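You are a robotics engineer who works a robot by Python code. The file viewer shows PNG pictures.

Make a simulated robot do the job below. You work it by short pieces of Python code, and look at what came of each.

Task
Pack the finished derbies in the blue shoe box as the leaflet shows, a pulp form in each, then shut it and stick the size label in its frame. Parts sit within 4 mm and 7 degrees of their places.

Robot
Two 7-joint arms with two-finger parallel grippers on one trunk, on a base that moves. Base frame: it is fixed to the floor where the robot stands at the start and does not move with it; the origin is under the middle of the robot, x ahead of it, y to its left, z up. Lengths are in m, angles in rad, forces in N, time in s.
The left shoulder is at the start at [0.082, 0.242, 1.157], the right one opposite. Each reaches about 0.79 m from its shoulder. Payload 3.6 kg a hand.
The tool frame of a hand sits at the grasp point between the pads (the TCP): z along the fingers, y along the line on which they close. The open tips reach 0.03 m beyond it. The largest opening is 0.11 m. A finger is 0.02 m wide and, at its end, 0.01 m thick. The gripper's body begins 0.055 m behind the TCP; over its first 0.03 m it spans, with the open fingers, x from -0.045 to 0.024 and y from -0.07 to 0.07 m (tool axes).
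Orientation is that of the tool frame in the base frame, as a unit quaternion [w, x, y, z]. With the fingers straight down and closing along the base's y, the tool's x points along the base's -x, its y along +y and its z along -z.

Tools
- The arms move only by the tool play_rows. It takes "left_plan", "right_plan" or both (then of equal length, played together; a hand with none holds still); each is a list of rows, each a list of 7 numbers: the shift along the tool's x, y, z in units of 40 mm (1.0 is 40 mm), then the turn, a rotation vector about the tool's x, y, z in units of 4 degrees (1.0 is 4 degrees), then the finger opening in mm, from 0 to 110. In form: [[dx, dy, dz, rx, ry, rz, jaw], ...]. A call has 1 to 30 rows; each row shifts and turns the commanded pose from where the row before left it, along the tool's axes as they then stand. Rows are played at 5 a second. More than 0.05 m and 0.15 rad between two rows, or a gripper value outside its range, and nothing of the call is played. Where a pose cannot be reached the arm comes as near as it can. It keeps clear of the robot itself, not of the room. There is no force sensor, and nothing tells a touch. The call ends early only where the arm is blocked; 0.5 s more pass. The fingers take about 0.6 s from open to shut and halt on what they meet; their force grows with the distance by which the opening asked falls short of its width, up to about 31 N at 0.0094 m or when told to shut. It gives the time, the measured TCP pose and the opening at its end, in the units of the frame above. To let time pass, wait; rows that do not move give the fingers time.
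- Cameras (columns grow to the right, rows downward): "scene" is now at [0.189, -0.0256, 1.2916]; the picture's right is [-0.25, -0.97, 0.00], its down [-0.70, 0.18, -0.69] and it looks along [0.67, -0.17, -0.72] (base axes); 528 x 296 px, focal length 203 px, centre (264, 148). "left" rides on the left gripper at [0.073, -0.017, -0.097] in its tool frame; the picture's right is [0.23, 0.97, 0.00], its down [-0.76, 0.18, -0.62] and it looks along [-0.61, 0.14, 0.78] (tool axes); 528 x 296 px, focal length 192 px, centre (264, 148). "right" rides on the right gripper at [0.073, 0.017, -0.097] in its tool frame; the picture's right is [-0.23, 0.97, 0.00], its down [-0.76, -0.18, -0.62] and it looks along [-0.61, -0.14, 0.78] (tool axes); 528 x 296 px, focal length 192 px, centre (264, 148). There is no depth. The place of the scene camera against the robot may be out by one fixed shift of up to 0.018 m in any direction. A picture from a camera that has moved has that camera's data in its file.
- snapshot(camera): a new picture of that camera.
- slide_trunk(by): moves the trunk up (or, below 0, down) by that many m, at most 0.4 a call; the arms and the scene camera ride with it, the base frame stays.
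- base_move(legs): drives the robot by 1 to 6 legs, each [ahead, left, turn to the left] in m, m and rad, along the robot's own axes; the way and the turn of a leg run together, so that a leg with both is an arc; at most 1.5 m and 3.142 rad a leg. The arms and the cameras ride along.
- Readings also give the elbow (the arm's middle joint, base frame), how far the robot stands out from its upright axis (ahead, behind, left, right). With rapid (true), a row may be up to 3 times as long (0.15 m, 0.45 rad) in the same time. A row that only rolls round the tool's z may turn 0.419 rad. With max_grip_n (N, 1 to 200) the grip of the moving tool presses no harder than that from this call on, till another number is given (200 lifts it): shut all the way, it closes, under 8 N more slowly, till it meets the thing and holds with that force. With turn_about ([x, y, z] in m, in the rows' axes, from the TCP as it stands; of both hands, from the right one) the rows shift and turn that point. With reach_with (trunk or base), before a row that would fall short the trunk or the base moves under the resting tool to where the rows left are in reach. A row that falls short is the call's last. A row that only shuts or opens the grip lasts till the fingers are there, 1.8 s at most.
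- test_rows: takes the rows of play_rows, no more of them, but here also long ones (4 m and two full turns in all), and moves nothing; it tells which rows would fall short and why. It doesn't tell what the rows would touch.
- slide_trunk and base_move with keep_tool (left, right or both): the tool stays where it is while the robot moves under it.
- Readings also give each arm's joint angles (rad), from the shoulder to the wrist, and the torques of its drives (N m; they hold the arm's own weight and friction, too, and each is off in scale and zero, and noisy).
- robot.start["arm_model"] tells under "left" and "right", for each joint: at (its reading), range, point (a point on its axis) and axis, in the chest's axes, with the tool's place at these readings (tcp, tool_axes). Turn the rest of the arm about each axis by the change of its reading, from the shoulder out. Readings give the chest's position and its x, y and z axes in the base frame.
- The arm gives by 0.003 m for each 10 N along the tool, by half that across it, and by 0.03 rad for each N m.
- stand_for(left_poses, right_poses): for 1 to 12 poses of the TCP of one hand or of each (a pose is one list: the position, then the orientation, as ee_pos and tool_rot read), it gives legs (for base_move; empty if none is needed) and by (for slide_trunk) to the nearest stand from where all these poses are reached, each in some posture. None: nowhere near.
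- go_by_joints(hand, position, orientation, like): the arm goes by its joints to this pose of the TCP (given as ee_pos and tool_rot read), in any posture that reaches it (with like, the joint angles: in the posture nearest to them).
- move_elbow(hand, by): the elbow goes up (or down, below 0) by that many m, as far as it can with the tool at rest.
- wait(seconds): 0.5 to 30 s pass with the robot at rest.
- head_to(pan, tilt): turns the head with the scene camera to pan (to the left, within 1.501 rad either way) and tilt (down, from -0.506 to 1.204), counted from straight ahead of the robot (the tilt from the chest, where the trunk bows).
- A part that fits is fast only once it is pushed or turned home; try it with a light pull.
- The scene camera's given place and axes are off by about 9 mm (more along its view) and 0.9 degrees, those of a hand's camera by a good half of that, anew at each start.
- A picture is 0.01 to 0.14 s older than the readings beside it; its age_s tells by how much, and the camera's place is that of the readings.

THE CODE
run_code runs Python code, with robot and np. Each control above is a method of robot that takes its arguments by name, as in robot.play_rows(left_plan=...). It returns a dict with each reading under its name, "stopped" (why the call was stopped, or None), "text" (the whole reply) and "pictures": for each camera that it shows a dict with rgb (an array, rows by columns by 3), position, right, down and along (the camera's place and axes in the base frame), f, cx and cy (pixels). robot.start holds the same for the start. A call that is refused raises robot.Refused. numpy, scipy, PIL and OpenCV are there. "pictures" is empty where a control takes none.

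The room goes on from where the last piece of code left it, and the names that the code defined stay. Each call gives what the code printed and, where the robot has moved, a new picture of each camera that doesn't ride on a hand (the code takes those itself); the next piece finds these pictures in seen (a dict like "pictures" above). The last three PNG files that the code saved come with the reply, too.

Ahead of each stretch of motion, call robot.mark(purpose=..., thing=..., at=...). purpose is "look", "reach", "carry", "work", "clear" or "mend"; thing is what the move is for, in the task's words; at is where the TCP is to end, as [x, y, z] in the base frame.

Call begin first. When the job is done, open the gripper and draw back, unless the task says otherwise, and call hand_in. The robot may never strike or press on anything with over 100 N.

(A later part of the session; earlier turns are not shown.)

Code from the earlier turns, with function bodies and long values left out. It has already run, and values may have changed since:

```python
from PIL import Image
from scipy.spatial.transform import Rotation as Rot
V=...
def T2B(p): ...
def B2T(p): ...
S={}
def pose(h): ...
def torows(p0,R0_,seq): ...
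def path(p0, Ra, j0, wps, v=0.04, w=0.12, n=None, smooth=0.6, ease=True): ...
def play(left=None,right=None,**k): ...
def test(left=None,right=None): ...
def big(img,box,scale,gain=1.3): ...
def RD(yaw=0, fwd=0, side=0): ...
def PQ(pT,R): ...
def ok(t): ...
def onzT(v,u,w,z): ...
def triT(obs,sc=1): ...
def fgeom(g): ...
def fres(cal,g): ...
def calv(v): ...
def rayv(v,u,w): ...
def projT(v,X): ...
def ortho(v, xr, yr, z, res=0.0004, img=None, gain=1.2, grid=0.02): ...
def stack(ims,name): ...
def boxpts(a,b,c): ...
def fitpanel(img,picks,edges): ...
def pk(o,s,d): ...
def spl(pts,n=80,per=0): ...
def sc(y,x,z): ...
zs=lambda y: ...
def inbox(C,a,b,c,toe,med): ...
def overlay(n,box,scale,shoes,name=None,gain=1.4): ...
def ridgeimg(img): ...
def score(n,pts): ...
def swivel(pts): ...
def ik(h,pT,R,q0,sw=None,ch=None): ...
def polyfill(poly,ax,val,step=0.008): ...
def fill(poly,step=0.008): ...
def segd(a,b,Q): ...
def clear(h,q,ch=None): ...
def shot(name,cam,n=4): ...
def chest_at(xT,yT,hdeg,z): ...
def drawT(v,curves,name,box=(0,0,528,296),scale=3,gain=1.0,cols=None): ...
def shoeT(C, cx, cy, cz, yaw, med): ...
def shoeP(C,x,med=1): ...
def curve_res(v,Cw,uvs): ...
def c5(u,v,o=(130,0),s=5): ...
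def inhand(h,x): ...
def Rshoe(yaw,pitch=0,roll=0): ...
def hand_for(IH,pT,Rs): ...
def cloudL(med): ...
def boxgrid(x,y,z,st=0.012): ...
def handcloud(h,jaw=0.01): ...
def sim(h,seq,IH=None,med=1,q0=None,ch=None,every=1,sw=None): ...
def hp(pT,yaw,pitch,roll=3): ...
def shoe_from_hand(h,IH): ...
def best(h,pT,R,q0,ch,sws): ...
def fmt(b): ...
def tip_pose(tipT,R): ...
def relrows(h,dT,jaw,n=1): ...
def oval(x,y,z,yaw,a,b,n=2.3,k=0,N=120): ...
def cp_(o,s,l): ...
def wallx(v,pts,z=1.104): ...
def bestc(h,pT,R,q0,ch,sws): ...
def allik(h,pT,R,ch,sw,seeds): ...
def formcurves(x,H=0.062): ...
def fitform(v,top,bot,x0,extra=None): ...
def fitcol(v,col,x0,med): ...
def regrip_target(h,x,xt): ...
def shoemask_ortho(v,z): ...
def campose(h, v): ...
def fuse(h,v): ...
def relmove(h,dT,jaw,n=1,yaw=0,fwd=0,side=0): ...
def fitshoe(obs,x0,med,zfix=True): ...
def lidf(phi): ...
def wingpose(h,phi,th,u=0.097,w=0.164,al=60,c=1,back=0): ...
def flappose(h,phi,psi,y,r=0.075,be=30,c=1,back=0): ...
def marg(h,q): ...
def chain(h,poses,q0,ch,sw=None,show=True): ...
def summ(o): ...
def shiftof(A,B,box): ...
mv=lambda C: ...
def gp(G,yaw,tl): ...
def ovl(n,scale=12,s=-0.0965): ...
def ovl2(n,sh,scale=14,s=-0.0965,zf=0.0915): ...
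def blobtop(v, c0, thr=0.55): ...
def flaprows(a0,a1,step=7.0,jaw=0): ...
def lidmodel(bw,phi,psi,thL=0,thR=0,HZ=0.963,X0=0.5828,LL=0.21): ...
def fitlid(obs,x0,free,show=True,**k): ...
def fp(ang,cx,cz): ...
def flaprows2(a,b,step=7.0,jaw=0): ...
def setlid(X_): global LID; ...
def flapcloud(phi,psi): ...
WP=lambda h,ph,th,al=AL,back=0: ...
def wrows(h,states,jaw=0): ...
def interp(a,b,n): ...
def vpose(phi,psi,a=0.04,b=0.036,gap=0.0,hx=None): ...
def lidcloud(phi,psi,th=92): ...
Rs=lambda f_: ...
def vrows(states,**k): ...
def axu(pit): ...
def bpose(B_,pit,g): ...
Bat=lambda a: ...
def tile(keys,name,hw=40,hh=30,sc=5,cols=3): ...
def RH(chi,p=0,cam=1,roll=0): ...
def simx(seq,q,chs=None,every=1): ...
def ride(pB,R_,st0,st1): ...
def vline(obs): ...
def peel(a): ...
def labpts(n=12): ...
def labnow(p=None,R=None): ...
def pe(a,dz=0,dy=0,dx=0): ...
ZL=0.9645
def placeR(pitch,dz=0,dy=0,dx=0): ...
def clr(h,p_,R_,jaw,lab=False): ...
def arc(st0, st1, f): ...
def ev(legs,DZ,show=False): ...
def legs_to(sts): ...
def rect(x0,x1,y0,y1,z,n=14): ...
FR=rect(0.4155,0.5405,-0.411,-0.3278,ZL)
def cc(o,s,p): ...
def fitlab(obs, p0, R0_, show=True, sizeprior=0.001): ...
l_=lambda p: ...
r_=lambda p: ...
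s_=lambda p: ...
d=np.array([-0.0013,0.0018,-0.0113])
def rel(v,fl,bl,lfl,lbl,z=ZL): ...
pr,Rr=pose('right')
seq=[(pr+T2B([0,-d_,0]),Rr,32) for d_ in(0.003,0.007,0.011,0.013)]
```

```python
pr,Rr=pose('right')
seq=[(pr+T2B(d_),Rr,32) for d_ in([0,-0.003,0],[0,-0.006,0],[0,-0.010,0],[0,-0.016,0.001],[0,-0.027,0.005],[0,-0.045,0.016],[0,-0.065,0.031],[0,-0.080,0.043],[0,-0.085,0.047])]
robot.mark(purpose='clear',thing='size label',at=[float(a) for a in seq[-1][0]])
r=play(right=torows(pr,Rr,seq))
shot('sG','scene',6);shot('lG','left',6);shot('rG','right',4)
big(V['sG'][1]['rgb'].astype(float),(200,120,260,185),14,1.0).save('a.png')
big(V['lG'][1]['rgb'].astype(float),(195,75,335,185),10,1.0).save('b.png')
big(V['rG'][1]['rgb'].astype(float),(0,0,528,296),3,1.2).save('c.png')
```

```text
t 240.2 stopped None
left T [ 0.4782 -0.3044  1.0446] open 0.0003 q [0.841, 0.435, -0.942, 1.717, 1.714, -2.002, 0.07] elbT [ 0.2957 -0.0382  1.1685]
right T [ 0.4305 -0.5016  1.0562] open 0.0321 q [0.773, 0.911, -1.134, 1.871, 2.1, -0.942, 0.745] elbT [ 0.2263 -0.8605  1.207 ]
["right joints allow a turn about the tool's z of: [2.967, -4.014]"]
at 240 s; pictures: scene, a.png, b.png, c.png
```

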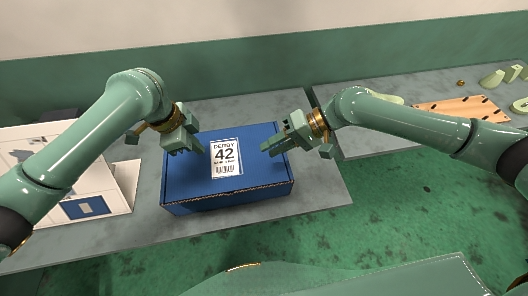

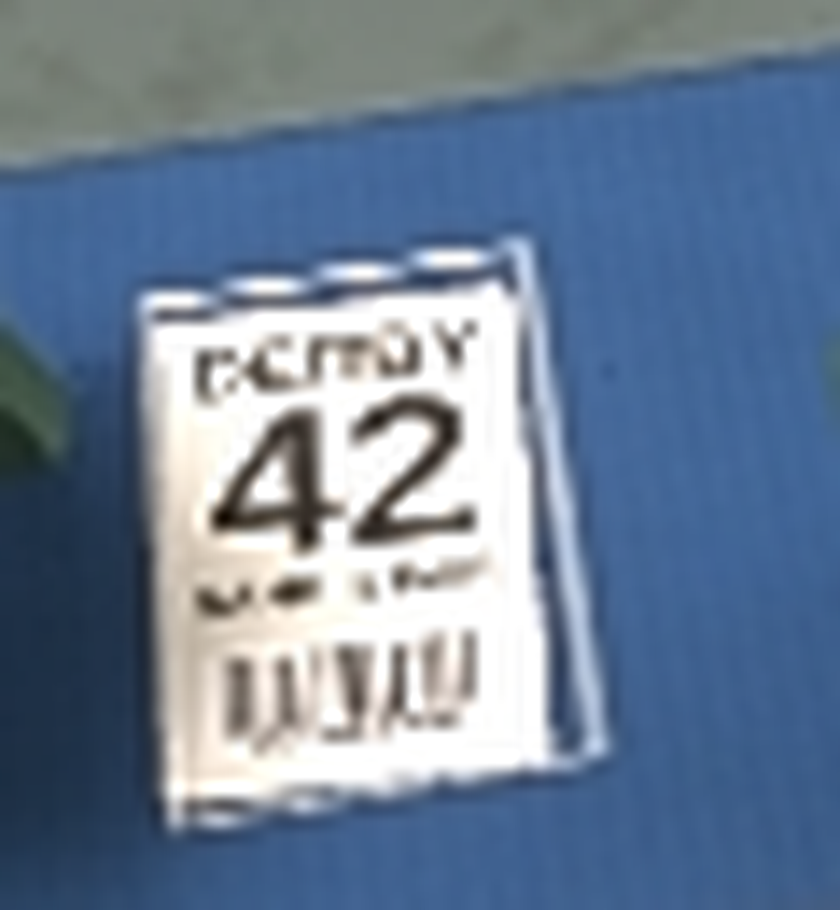

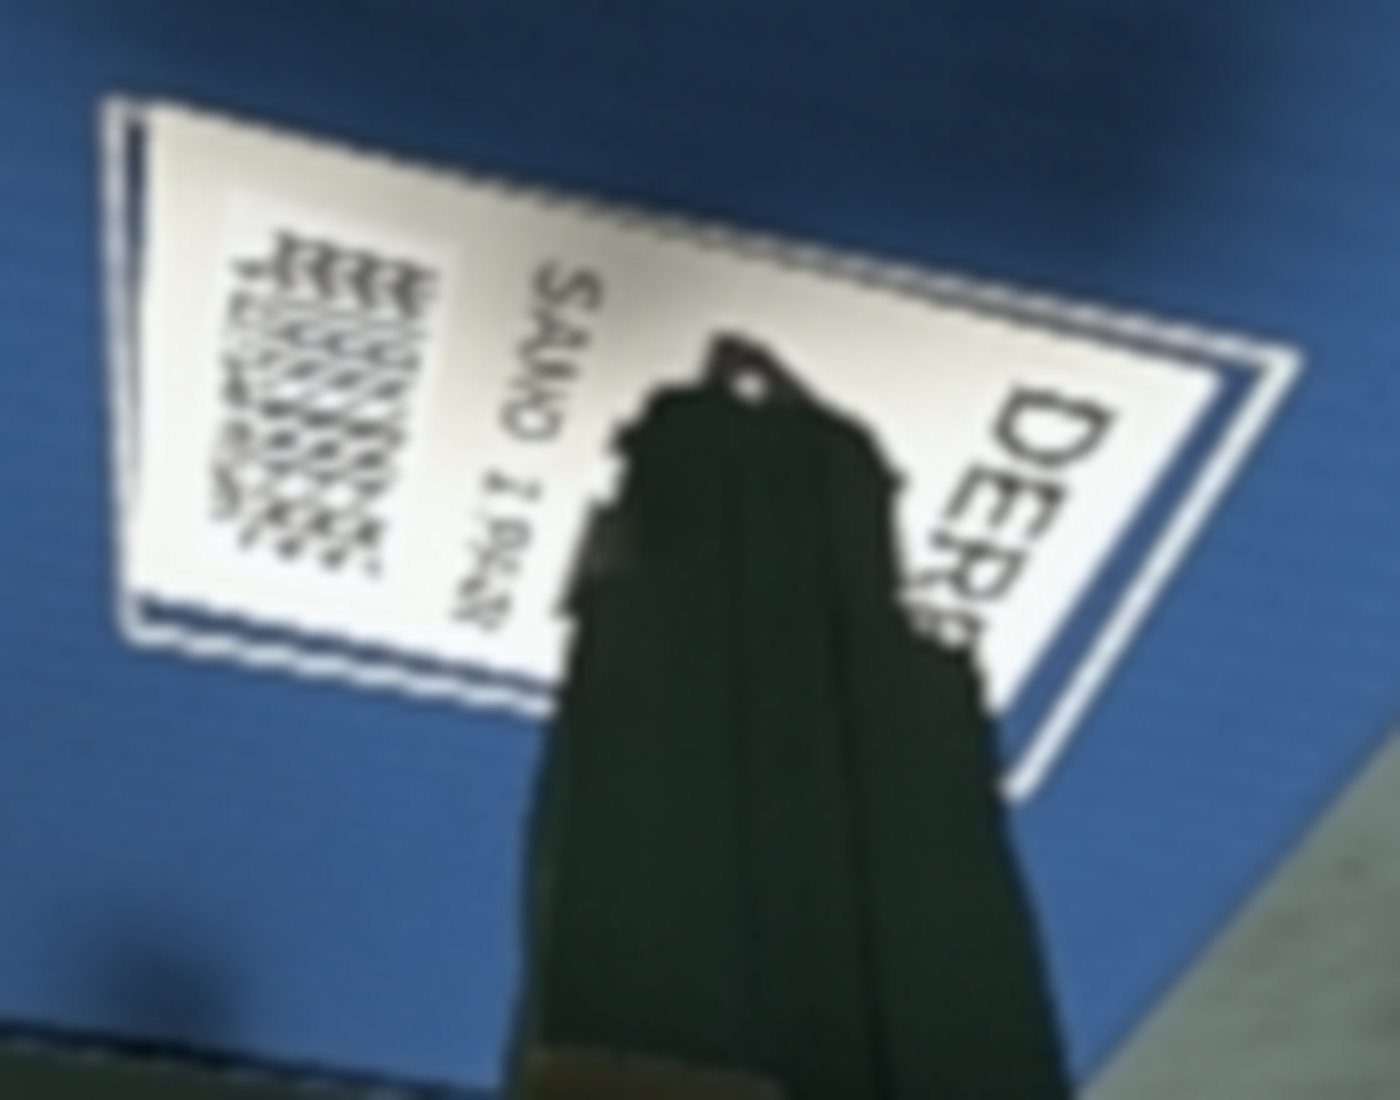

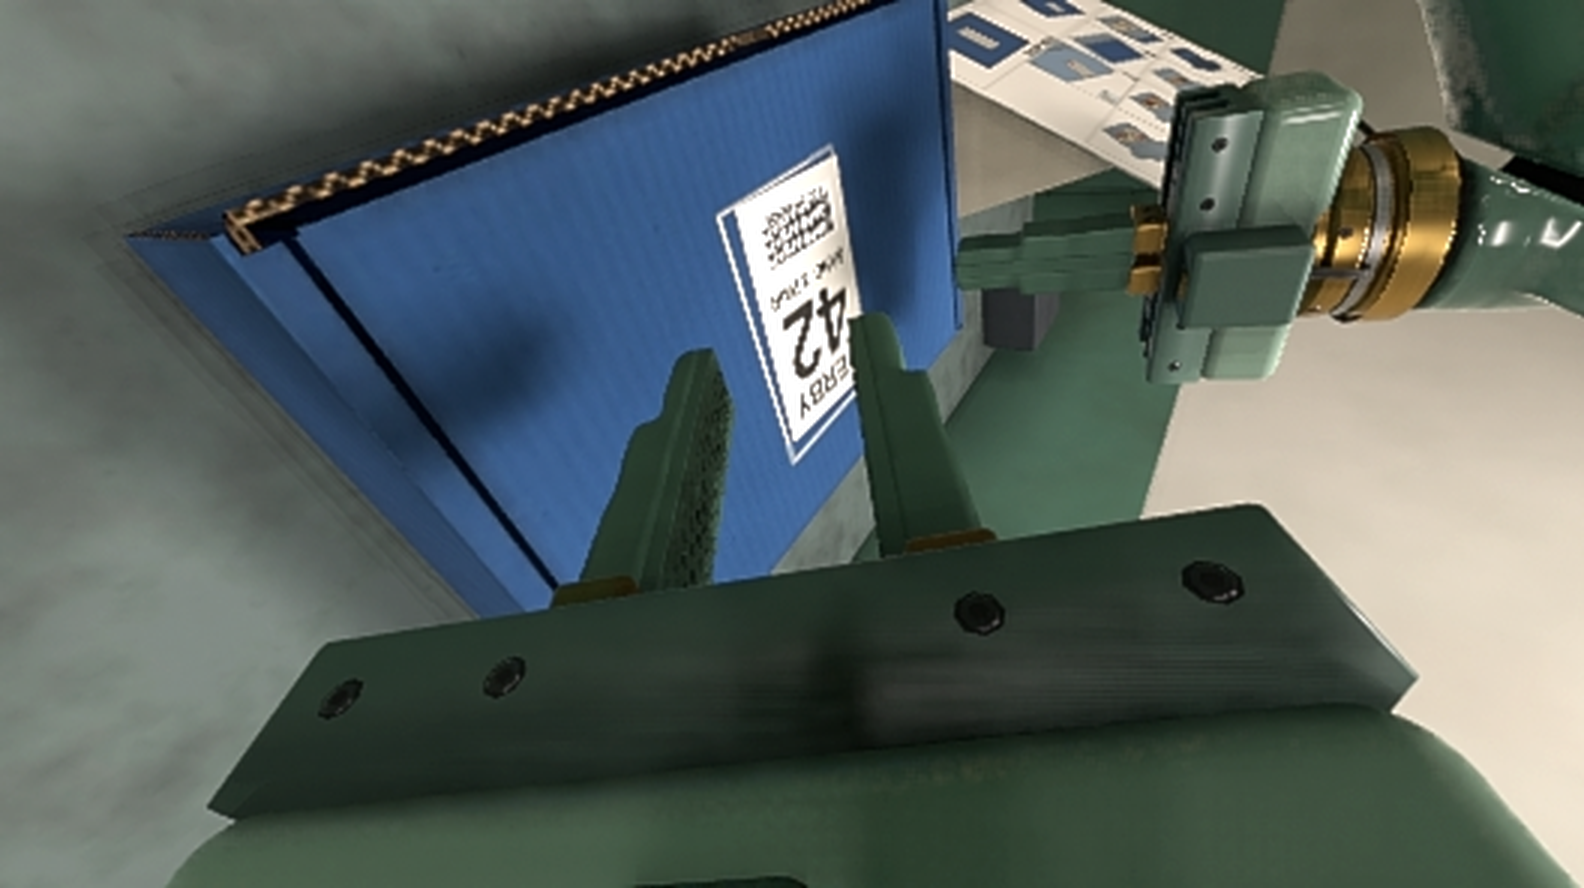

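```python
big(V['rG'][1]['rgb'].astype(float),(230,40,300,160),10,0.95).save('a.png')
# rectified views on the lid plane
ims=[]
for v in('lG','sG','rG'):
    xs=np.arange(0.555,0.40,-0.00025);ys=np.arange(-0.315,-0.425,-0.00025)
    G=np.array(np.meshgrid(xs,ys,indexing='ij')).reshape(2,-1).T;U=projT(v,np.c_[G,np.full(len(G),ZL)]).reshape(len(xs),len(ys),2).astype(np.float32)
    import cv2
    ims.append(cv2.remap(V[v][1]['rgb'].astype(np.float32),U[...,0]-0.5,U[...,1]-0.5,cv2.INTER_CUBIC))
Image.fromarray(np.clip(np.hstack(ims),0,255).astype(np.uint8)).save('b.png')
```

```text
at 240 s; pictures: a.png, b.png
```

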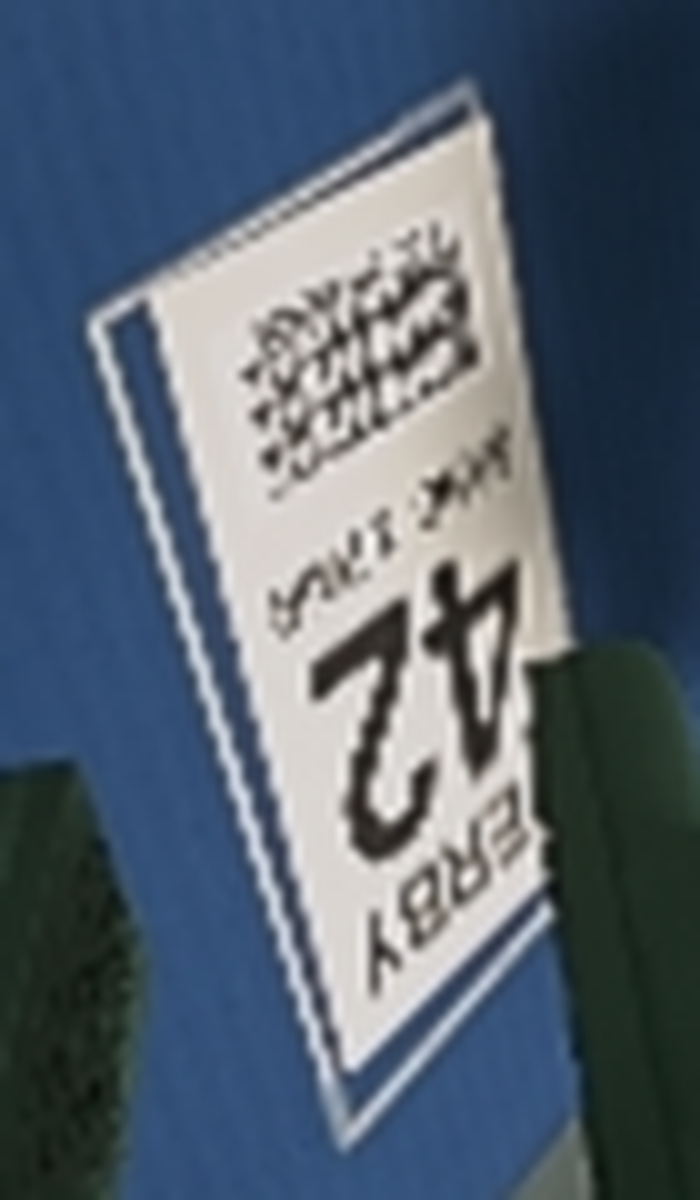

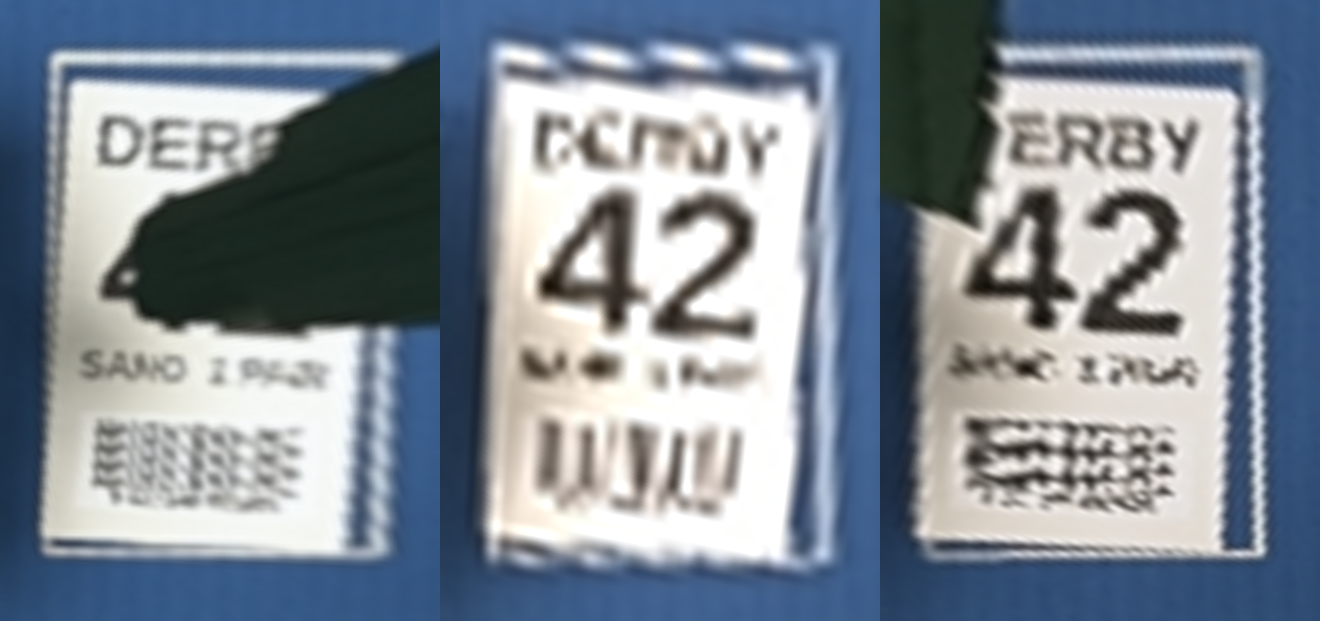

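```python
r2_=lambda p:cc((230,40),10,p);s2_=lambda p:cc((200,120),14,p)
fr={'FL':[('lG',*l_((115,107))),('rG',*r2_((470,88))),('sG',*s2_((178,822)))],
    'FR':[('lG',*l_((130,630))),('rG',*r2_((95,322))),('sG',*s2_((599,751)))],
    'BR':[('rG',*r2_((344,1138))),('sG',*s2_((519,247)))],
    'BL':[('lG',*l_((1283,358))),('sG',*s2_((148,303)))]}
for k,o in fr.items():
    X,e=triT(o);print('frame',k,X.round(4),e)
    if len(o)==3:print('    hands only',triT(o[:2])[0].round(4))
lb={'FL':[('lG',*l_((146,99))),('rG',*r2_((490,113)))],'FR':[('lG',*l_((137,590))),('rG',*r2_((150,284)))]}
for k,o in lb.items():
    X,e=triT(o);print('label',k,X.round(4),e)
# left fingertip seen by right camera
pl,Rl=pose('left')
tip=np.array([B2T(pl+Rl@np.array([sx*0.01,sy*0.01,0.03])) for sx in(-1,1) for sy in(-1,1)]);print(tip.round(4))
drawT('rG',[tip,FR],'a.png',(260,40,360,130),11,1.3)
drawT('sG',[tip,FR],'b.png',(170,125,230,170),16,1.3)
drawT('lG',[tip,FR],'c.png',(235,95,305,145),14,1.3)
```

```text
frame FL [ 0.4167 -0.3276  0.964 ] [(np.float64(-0.6), np.float64(0.4)), (np.float64(-0.4), np.float64(0.5)), (np.float64(-0.3), np.float64(0.0))]
    hands only [ 0.4168 -0.3267  0.9641]
frame FR [ 0.4163 -0.4104  0.9641] [(np.float64(-0.2), np.float64(0.3)), (np.float64(-0.7), np.float64(-0.0)), (np.float64(-0.3), np.float64(-0.1))]
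    hands only [ 0.4167 -0.4095  0.9643]
frame BR [ 0.5386 -0.4111  0.967 ] [(np.float64(0.1), np.float64(0.2)), (np.float64(-0.0), np.float64(0.1))]
frame BL [ 0.5412 -0.3297  0.9638] [(np.float64(0.5), np.float64(0.4)), (np.float64(-0.0), np.float64(0.2))]
label FL [ 0.4204 -0.3243  0.9651] [(np.float64(-0.2), np.float64(-0.1)), (np.float64(0.0), np.float64(0.1))]
label FR [ 0.417  -0.3999  0.9649] [(np.float64(-0.7), np.float64(-0.3)), (np.float64(0.1), np.float64(0.9))]
[[ 0.4682 -0.3218  1.0182]
 [ 0.4882 -0.3219  1.0183]
 [ 0.4683 -0.3025  1.013 ]
 [ 0.4883 -0.3026  1.0131]]
at 240 s; pictures: a.png, b.png, c.png
```

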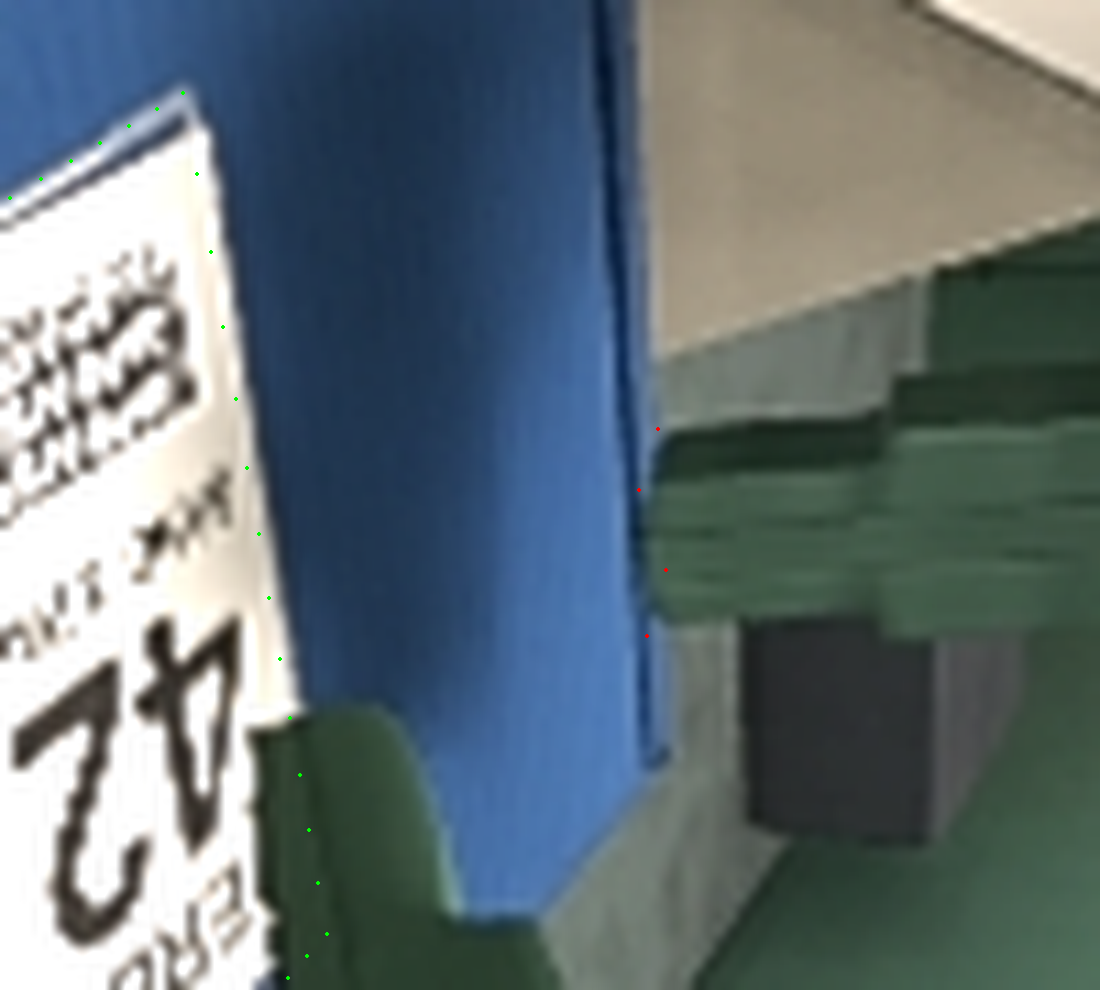

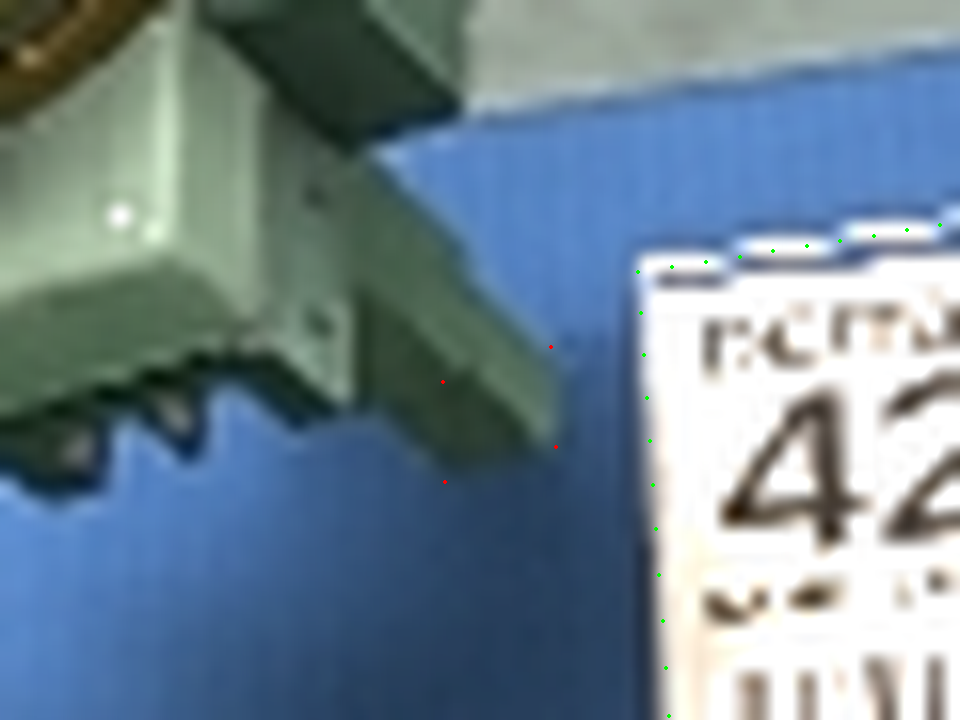

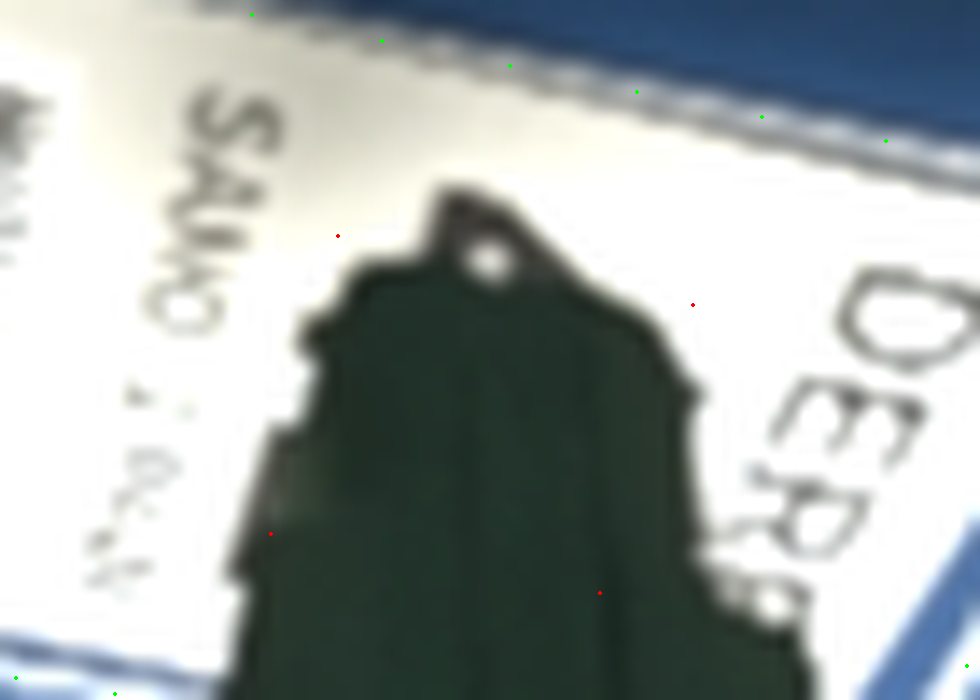

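```python
RP=RD(-90,0,4);EDG=np.array([-0.01,0,0.03])
def tcp_for(eT,R_=RP): return T2B(eT)-R_@EDG
pl,Rl=pose('left')
e0=np.array([0.436,-0.3195,0.9641+0.002])
seqL=path(pl,Rl,0,[(tcp_for(e0+[0.003,0.002,0.018]),RP,0),(tcp_for(e0),RP,0)],v=0.016,w=0.09)
rl=torows(pl,Rl,seqL);print(len(rl));t=test(rl,None);print(t['text'][:300])
if ok(t):
    robot.mark(purpose='mend',thing='size label',at=[float(a) for a in seqL[-1][0]])
    r=play(left=rl)
    shot('sH','scene',6);shot('lH','left',6);shot('rH','right',6)
    pl,Rl=pose('left');tip=np.array([B2T(pl+Rl@np.array([sx*0.01,sy*0.01,0.03])) for sx in(-1,1) for sy in(-1,1)]);print(tip.round(4))
    drawT('rH',[tip,FR],'a.png',(230,30,320,160),8,1.0)
    drawT('lH',[tip,FR],'b.png',(200,70,440,220),6,1.0)
```

```text
7
7 rows: every row is in reach
every row is in reach
t 241.9 stopped None
left T [ 0.4372 -0.3107  0.9968] open 0.0003 q [0.89, 0.351, -1.22, 1.716, 1.679, -2.22, 0.408] elbT [ 0.3074 -0.0666  1.1639]
right T [ 0.4297 -0.5013  1.0574] open 0.0321 q [0.775, 0.911, -1.134, 1.873, 2.098, -0.942, 0.749] elbT [ 0.2263 -0.8605  1.207 ]
["left joints allow a turn about the tool's z of: [3.316, -2.618]"]
[[ 0.427  -0.3185  0.9662]
 [ 0.447  -0.3185  0.9661]
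 [ 0.427  -0.2986  0.9676]
 [ 0.447  -0.2985  0.9676]]
at 242 s; pictures: scene, a.png, b.png
```

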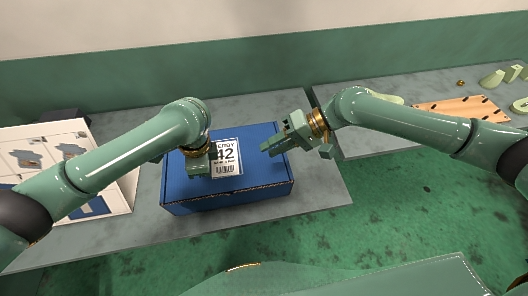

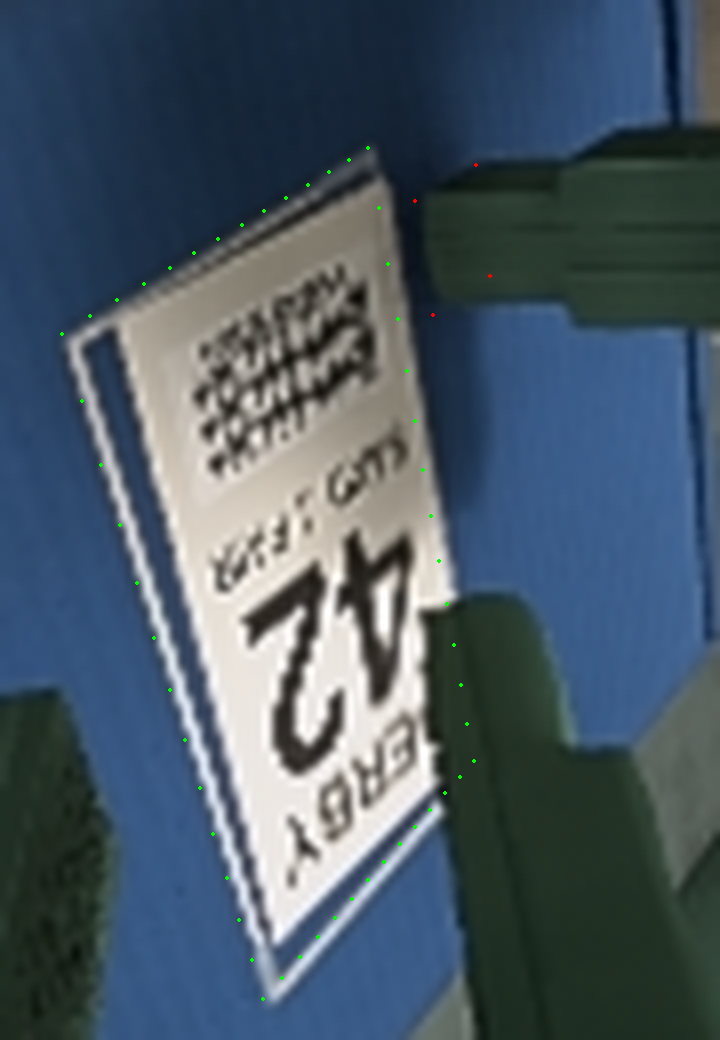

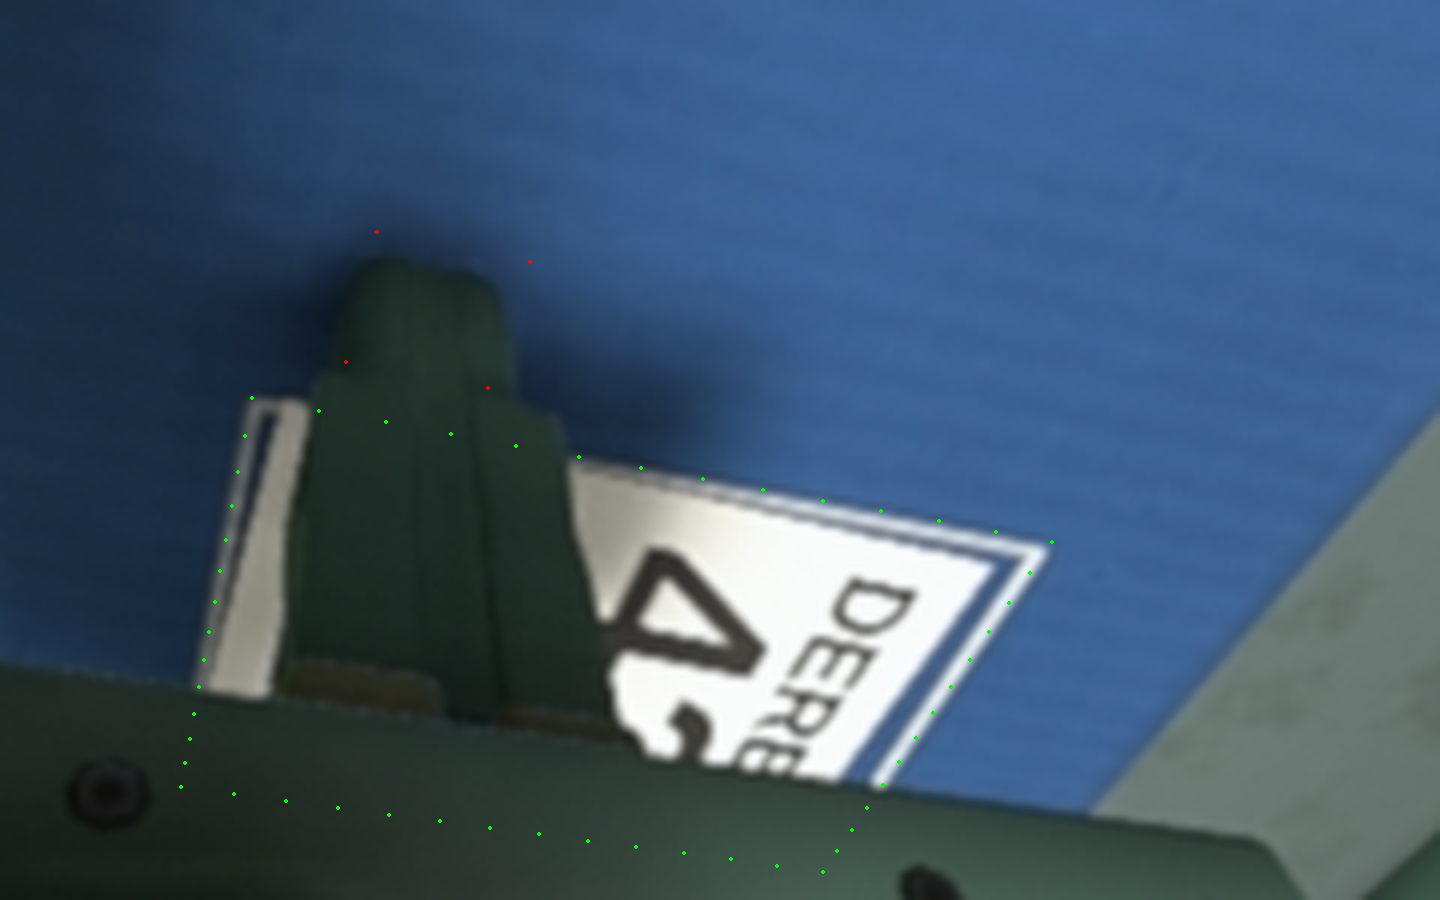

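```python
pl,Rl=pose('left')
seq=[(pl+T2B(d_),Rl,0) for d_ in([0,-0.001,-0.0016],[0,-0.003,-0.0025],[0,-0.0055,-0.0026],[0.0002,-0.008,-0.0026],[0.0004,-0.0098,-0.0026])]
robot.mark(purpose='mend',thing='size label',at=[float(a) for a in seq[-1][0]])
tq0=np.array(S['left_joint torques'])
r=play(left=torows(pl,Rl,seq));print(tq0,np.array(S['left_joint torques']))
shot('lI','left',6);shot('rI','right',6)
def rect_view(vs,name,x=(0.555,0.40),y=(-0.305,-0.425),z=0.9645):
    ims=[]
    for v in vs:
        xs=np.arange(x[0],x[1],-0.00025);ys=np.arange(y[0],y[1],-0.00025)
        G=np.array(np.meshgrid(xs,ys,indexing='ij')).reshape(2,-1).T;U=projT(v,np.c_[G,np.full(len(G),z)]).reshape(len(xs),len(ys),2).astype(np.float32)
        ims.append(cv2.remap(V[v][1]['rgb'].astype(np.float32),U[...,0]-0.5,U[...,1]-0.5,cv2.INTER_CUBIC))
    Image.fromarray(np.clip(np.hstack(ims),0,255).astype(np.uint8)).save(name)
rect_view(['rH','rI','lI'],'b.png')
big(V['rI'][1]['rgb'].astype(float),(230,30,320,160),8,1.0).save('a.png')
```

```text
t 243.1 stopped None
left T [ 0.4362 -0.3199  0.9955] open 0.0003 q [0.894, 0.323, -1.229, 1.693, 1.669, -2.218, 0.417] elbT [ 0.3113 -0.0735  1.1667]
right T [ 0.4294 -0.5008  1.0575] open 0.0321 q [0.773, 0.911, -1.134, 1.873, 2.1, -0.942, 0.747] elbT [ 0.2263 -0.8605  1.207 ]
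["left joints allow a turn about the tool's z of: [3.316, -2.618]"]
[12.74 -1.1   5.6   3.8  -0.05  0.07 -0.05] [11.96 -3.25  4.73  3.68  0.39  0.54 -0.05]
at 243 s; pictures: scene, b.png, a.png
```

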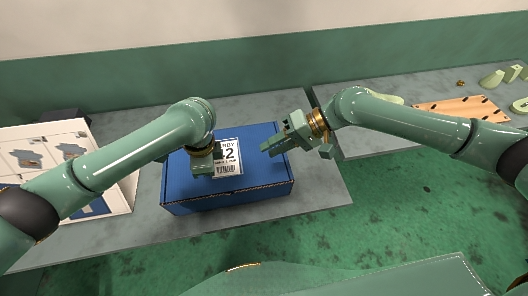

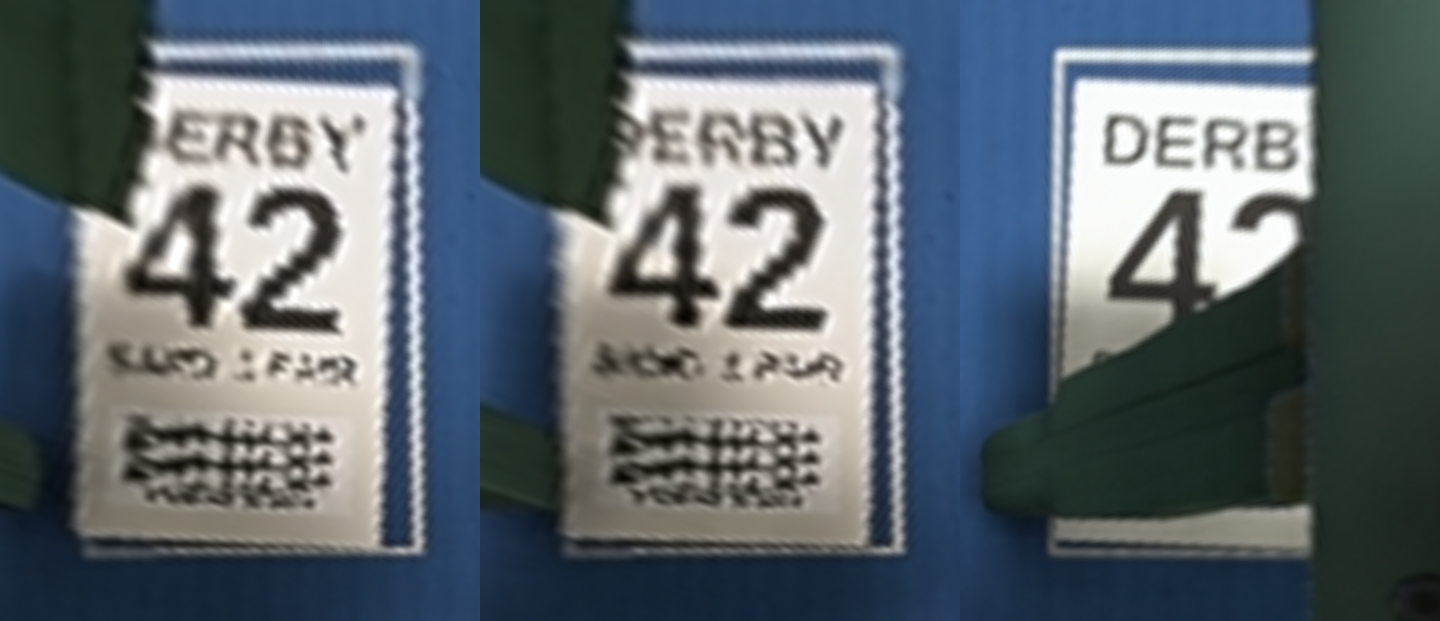

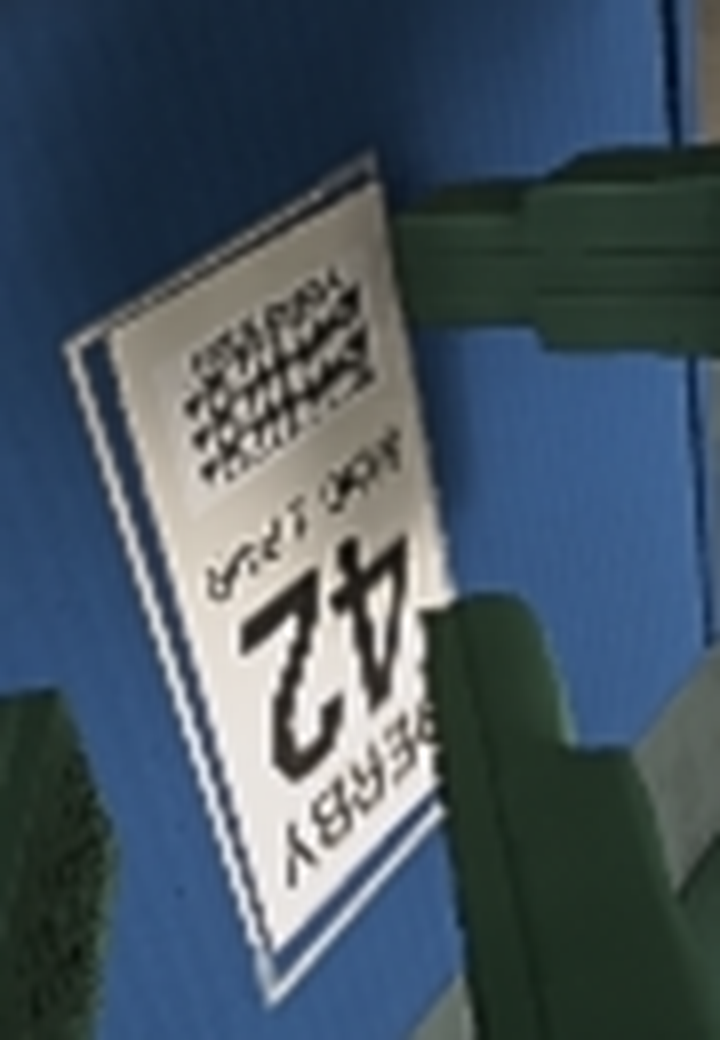

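```python
pl,Rl=pose('left')
seq=[(pl+T2B(d_),Rl,0) for d_ in([0.0003,-0.0014,0],[0.0007,-0.003,0],[0.001,-0.0042,0])]
robot.mark(purpose='mend',thing='size label',at=[float(a) for a in seq[-1][0]])
r=play(left=torows(pl,Rl,seq));print(np.array(S['left_joint torques']))
shot('lJ','left',6);shot('rJ','right',6)
rect_view(['rI','rJ','lJ'],'b.png')
big(V['rJ'][1]['rgb'].astype(float),(230,30,320,160),8,1.0).save('a.png')
```

```text
t 243.9 stopped None
left T [ 0.4364 -0.3232  0.9947] open 0.0003 q [0.897, 0.311, -1.23, 1.679, 1.67, -2.218, 0.415] elbT [ 0.3111 -0.0795  1.1649]
right T [ 0.4293 -0.5009  1.0575] open 0.0321 q [0.773, 0.911, -1.134, 1.873, 2.1, -0.942, 0.747] elbT [ 0.2263 -0.8605  1.207 ]
["left joints allow a turn about the tool's z of: [3.316, -2.618]"]
[12.29 -3.17  4.71  3.44  0.17  0.56 -0.03]
at 244 s; pictures: scene, b.png, a.png
```

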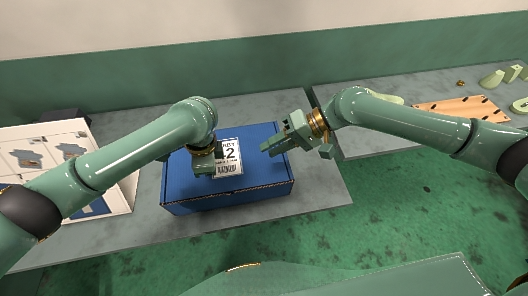

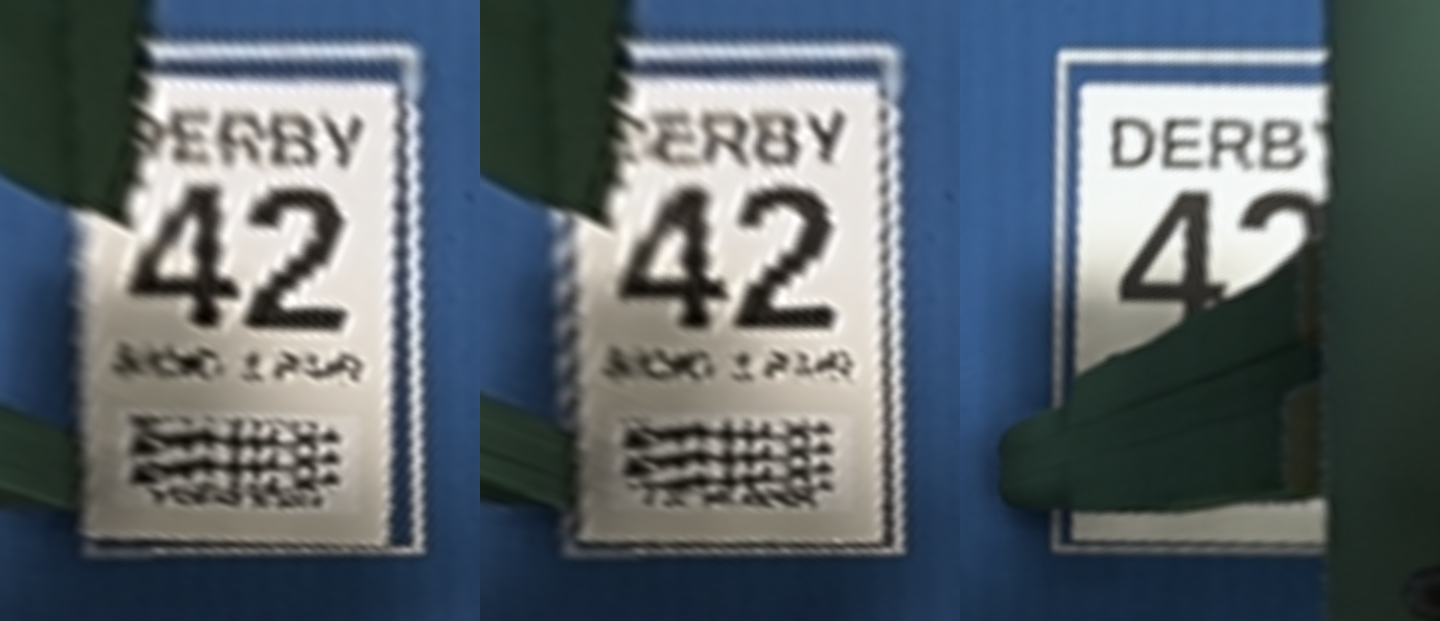

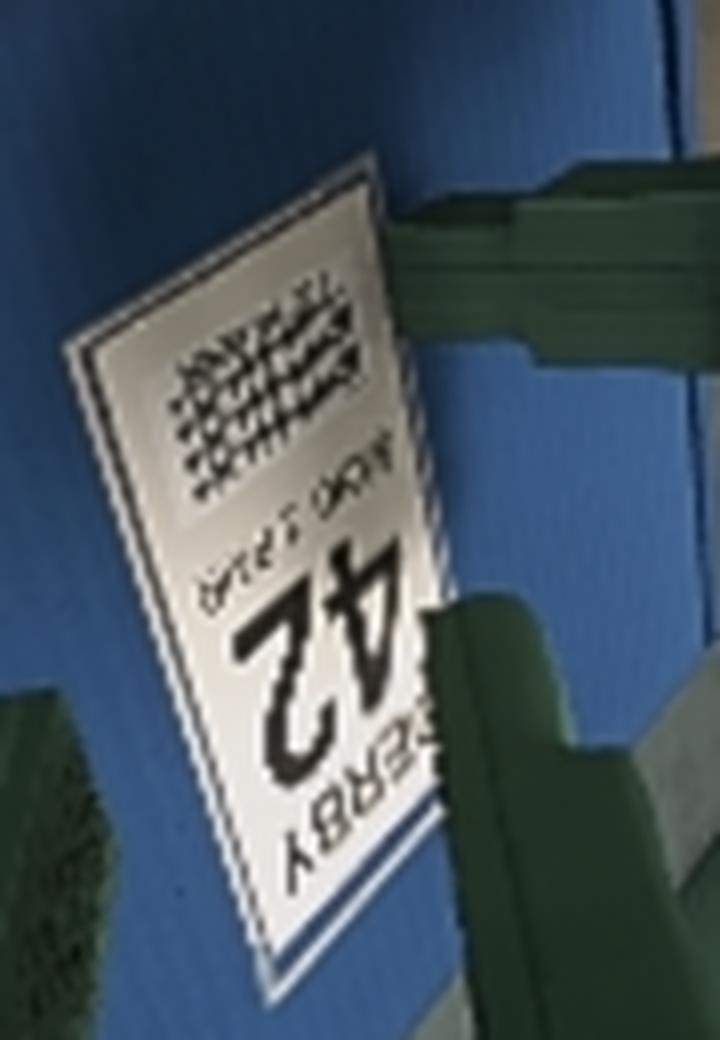

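```python
pl,Rl=pose('left');print(B2T(pl+Rl@EDG))
RF=RD(-90,0,0)
eNow=B2T(pl+Rl@EDG)   # edge rests on the lid (slightly pressed)
zc=eNow[2]+0.0011    # expected touch on the label's top
def tip_at(x,y,z): return T2B([x,y,z+0.03])
Rh=lambda f:Rl@Rot.from_rotvec(f*Rot.from_matrix(Rl.T@RF).as_rotvec()).as_matrix()
pT=B2T(pl)
seq=[(pl+T2B([0,0.0018,0.002]),Rl,0),(pl+T2B([0.003,0.0,0.008]),Rh(0.15),0),(pl+T2B([0.014,-0.015,0.012]),Rh(0.45),0),(pl+T2B([0.027,-0.034,0.011]),Rh(0.8),0),
     (tip_at(0.4705,-0.3680,zc+0.006),RF,0),(tip_at(0.4725,-0.3694,zc+0.0025),RF,0),(tip_at(0.4740,-0.3694,zc+0.0008),RF,0),(tip_at(0.4758,-0.3694,zc-0.0002),RF,0),(tip_at(0.4775,-0.3694,zc-0.0012),RF,0)]
rl=torows(pl,Rl,seq);t=test(rl,None);print(t['text'][:200],zc)
if ok(t):
    robot.mark(purpose='work',thing='size label',at=[float(a) for a in seq[-1][0]])
    r=play(left=rl);print(np.array(S['left_joint torques']))
    shot('lK','left',6);shot('rK','right',6)
    rect_view(['rJ','rK','lK'],'b.png')
    big(V['rK'][1]['rgb'].astype(float),(0,0,528,296),3,1.1).save('a.png')
```

```text
[ 0.4363 -0.3309  0.964 ]
9 rows: every row is in reach
every row is in reach 0.9651313760015668
t 246.0 stopped None
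left T [ 0.4768 -0.3721  0.9961] open 0.0003 q [0.911, 0.145, -1.152, 1.429, 1.564, -2.11, 0.23] elbT [ 0.3201 -0.1279  1.1654]
right T [ 0.4292 -0.5007  1.0571] open 0.0321 q [0.773, 0.911, -1.134, 1.871, 2.1, -0.941, 0.745] elbT [ 0.2304 -0.8619  1.2101]
["left joints allow a turn about the tool's z of: [3.142, -2.793]"]
[14.   -1.6   4.8   2.5  -0.93  0.14 -0.03]
at 246 s; pictures: scene, b.png, a.png
```

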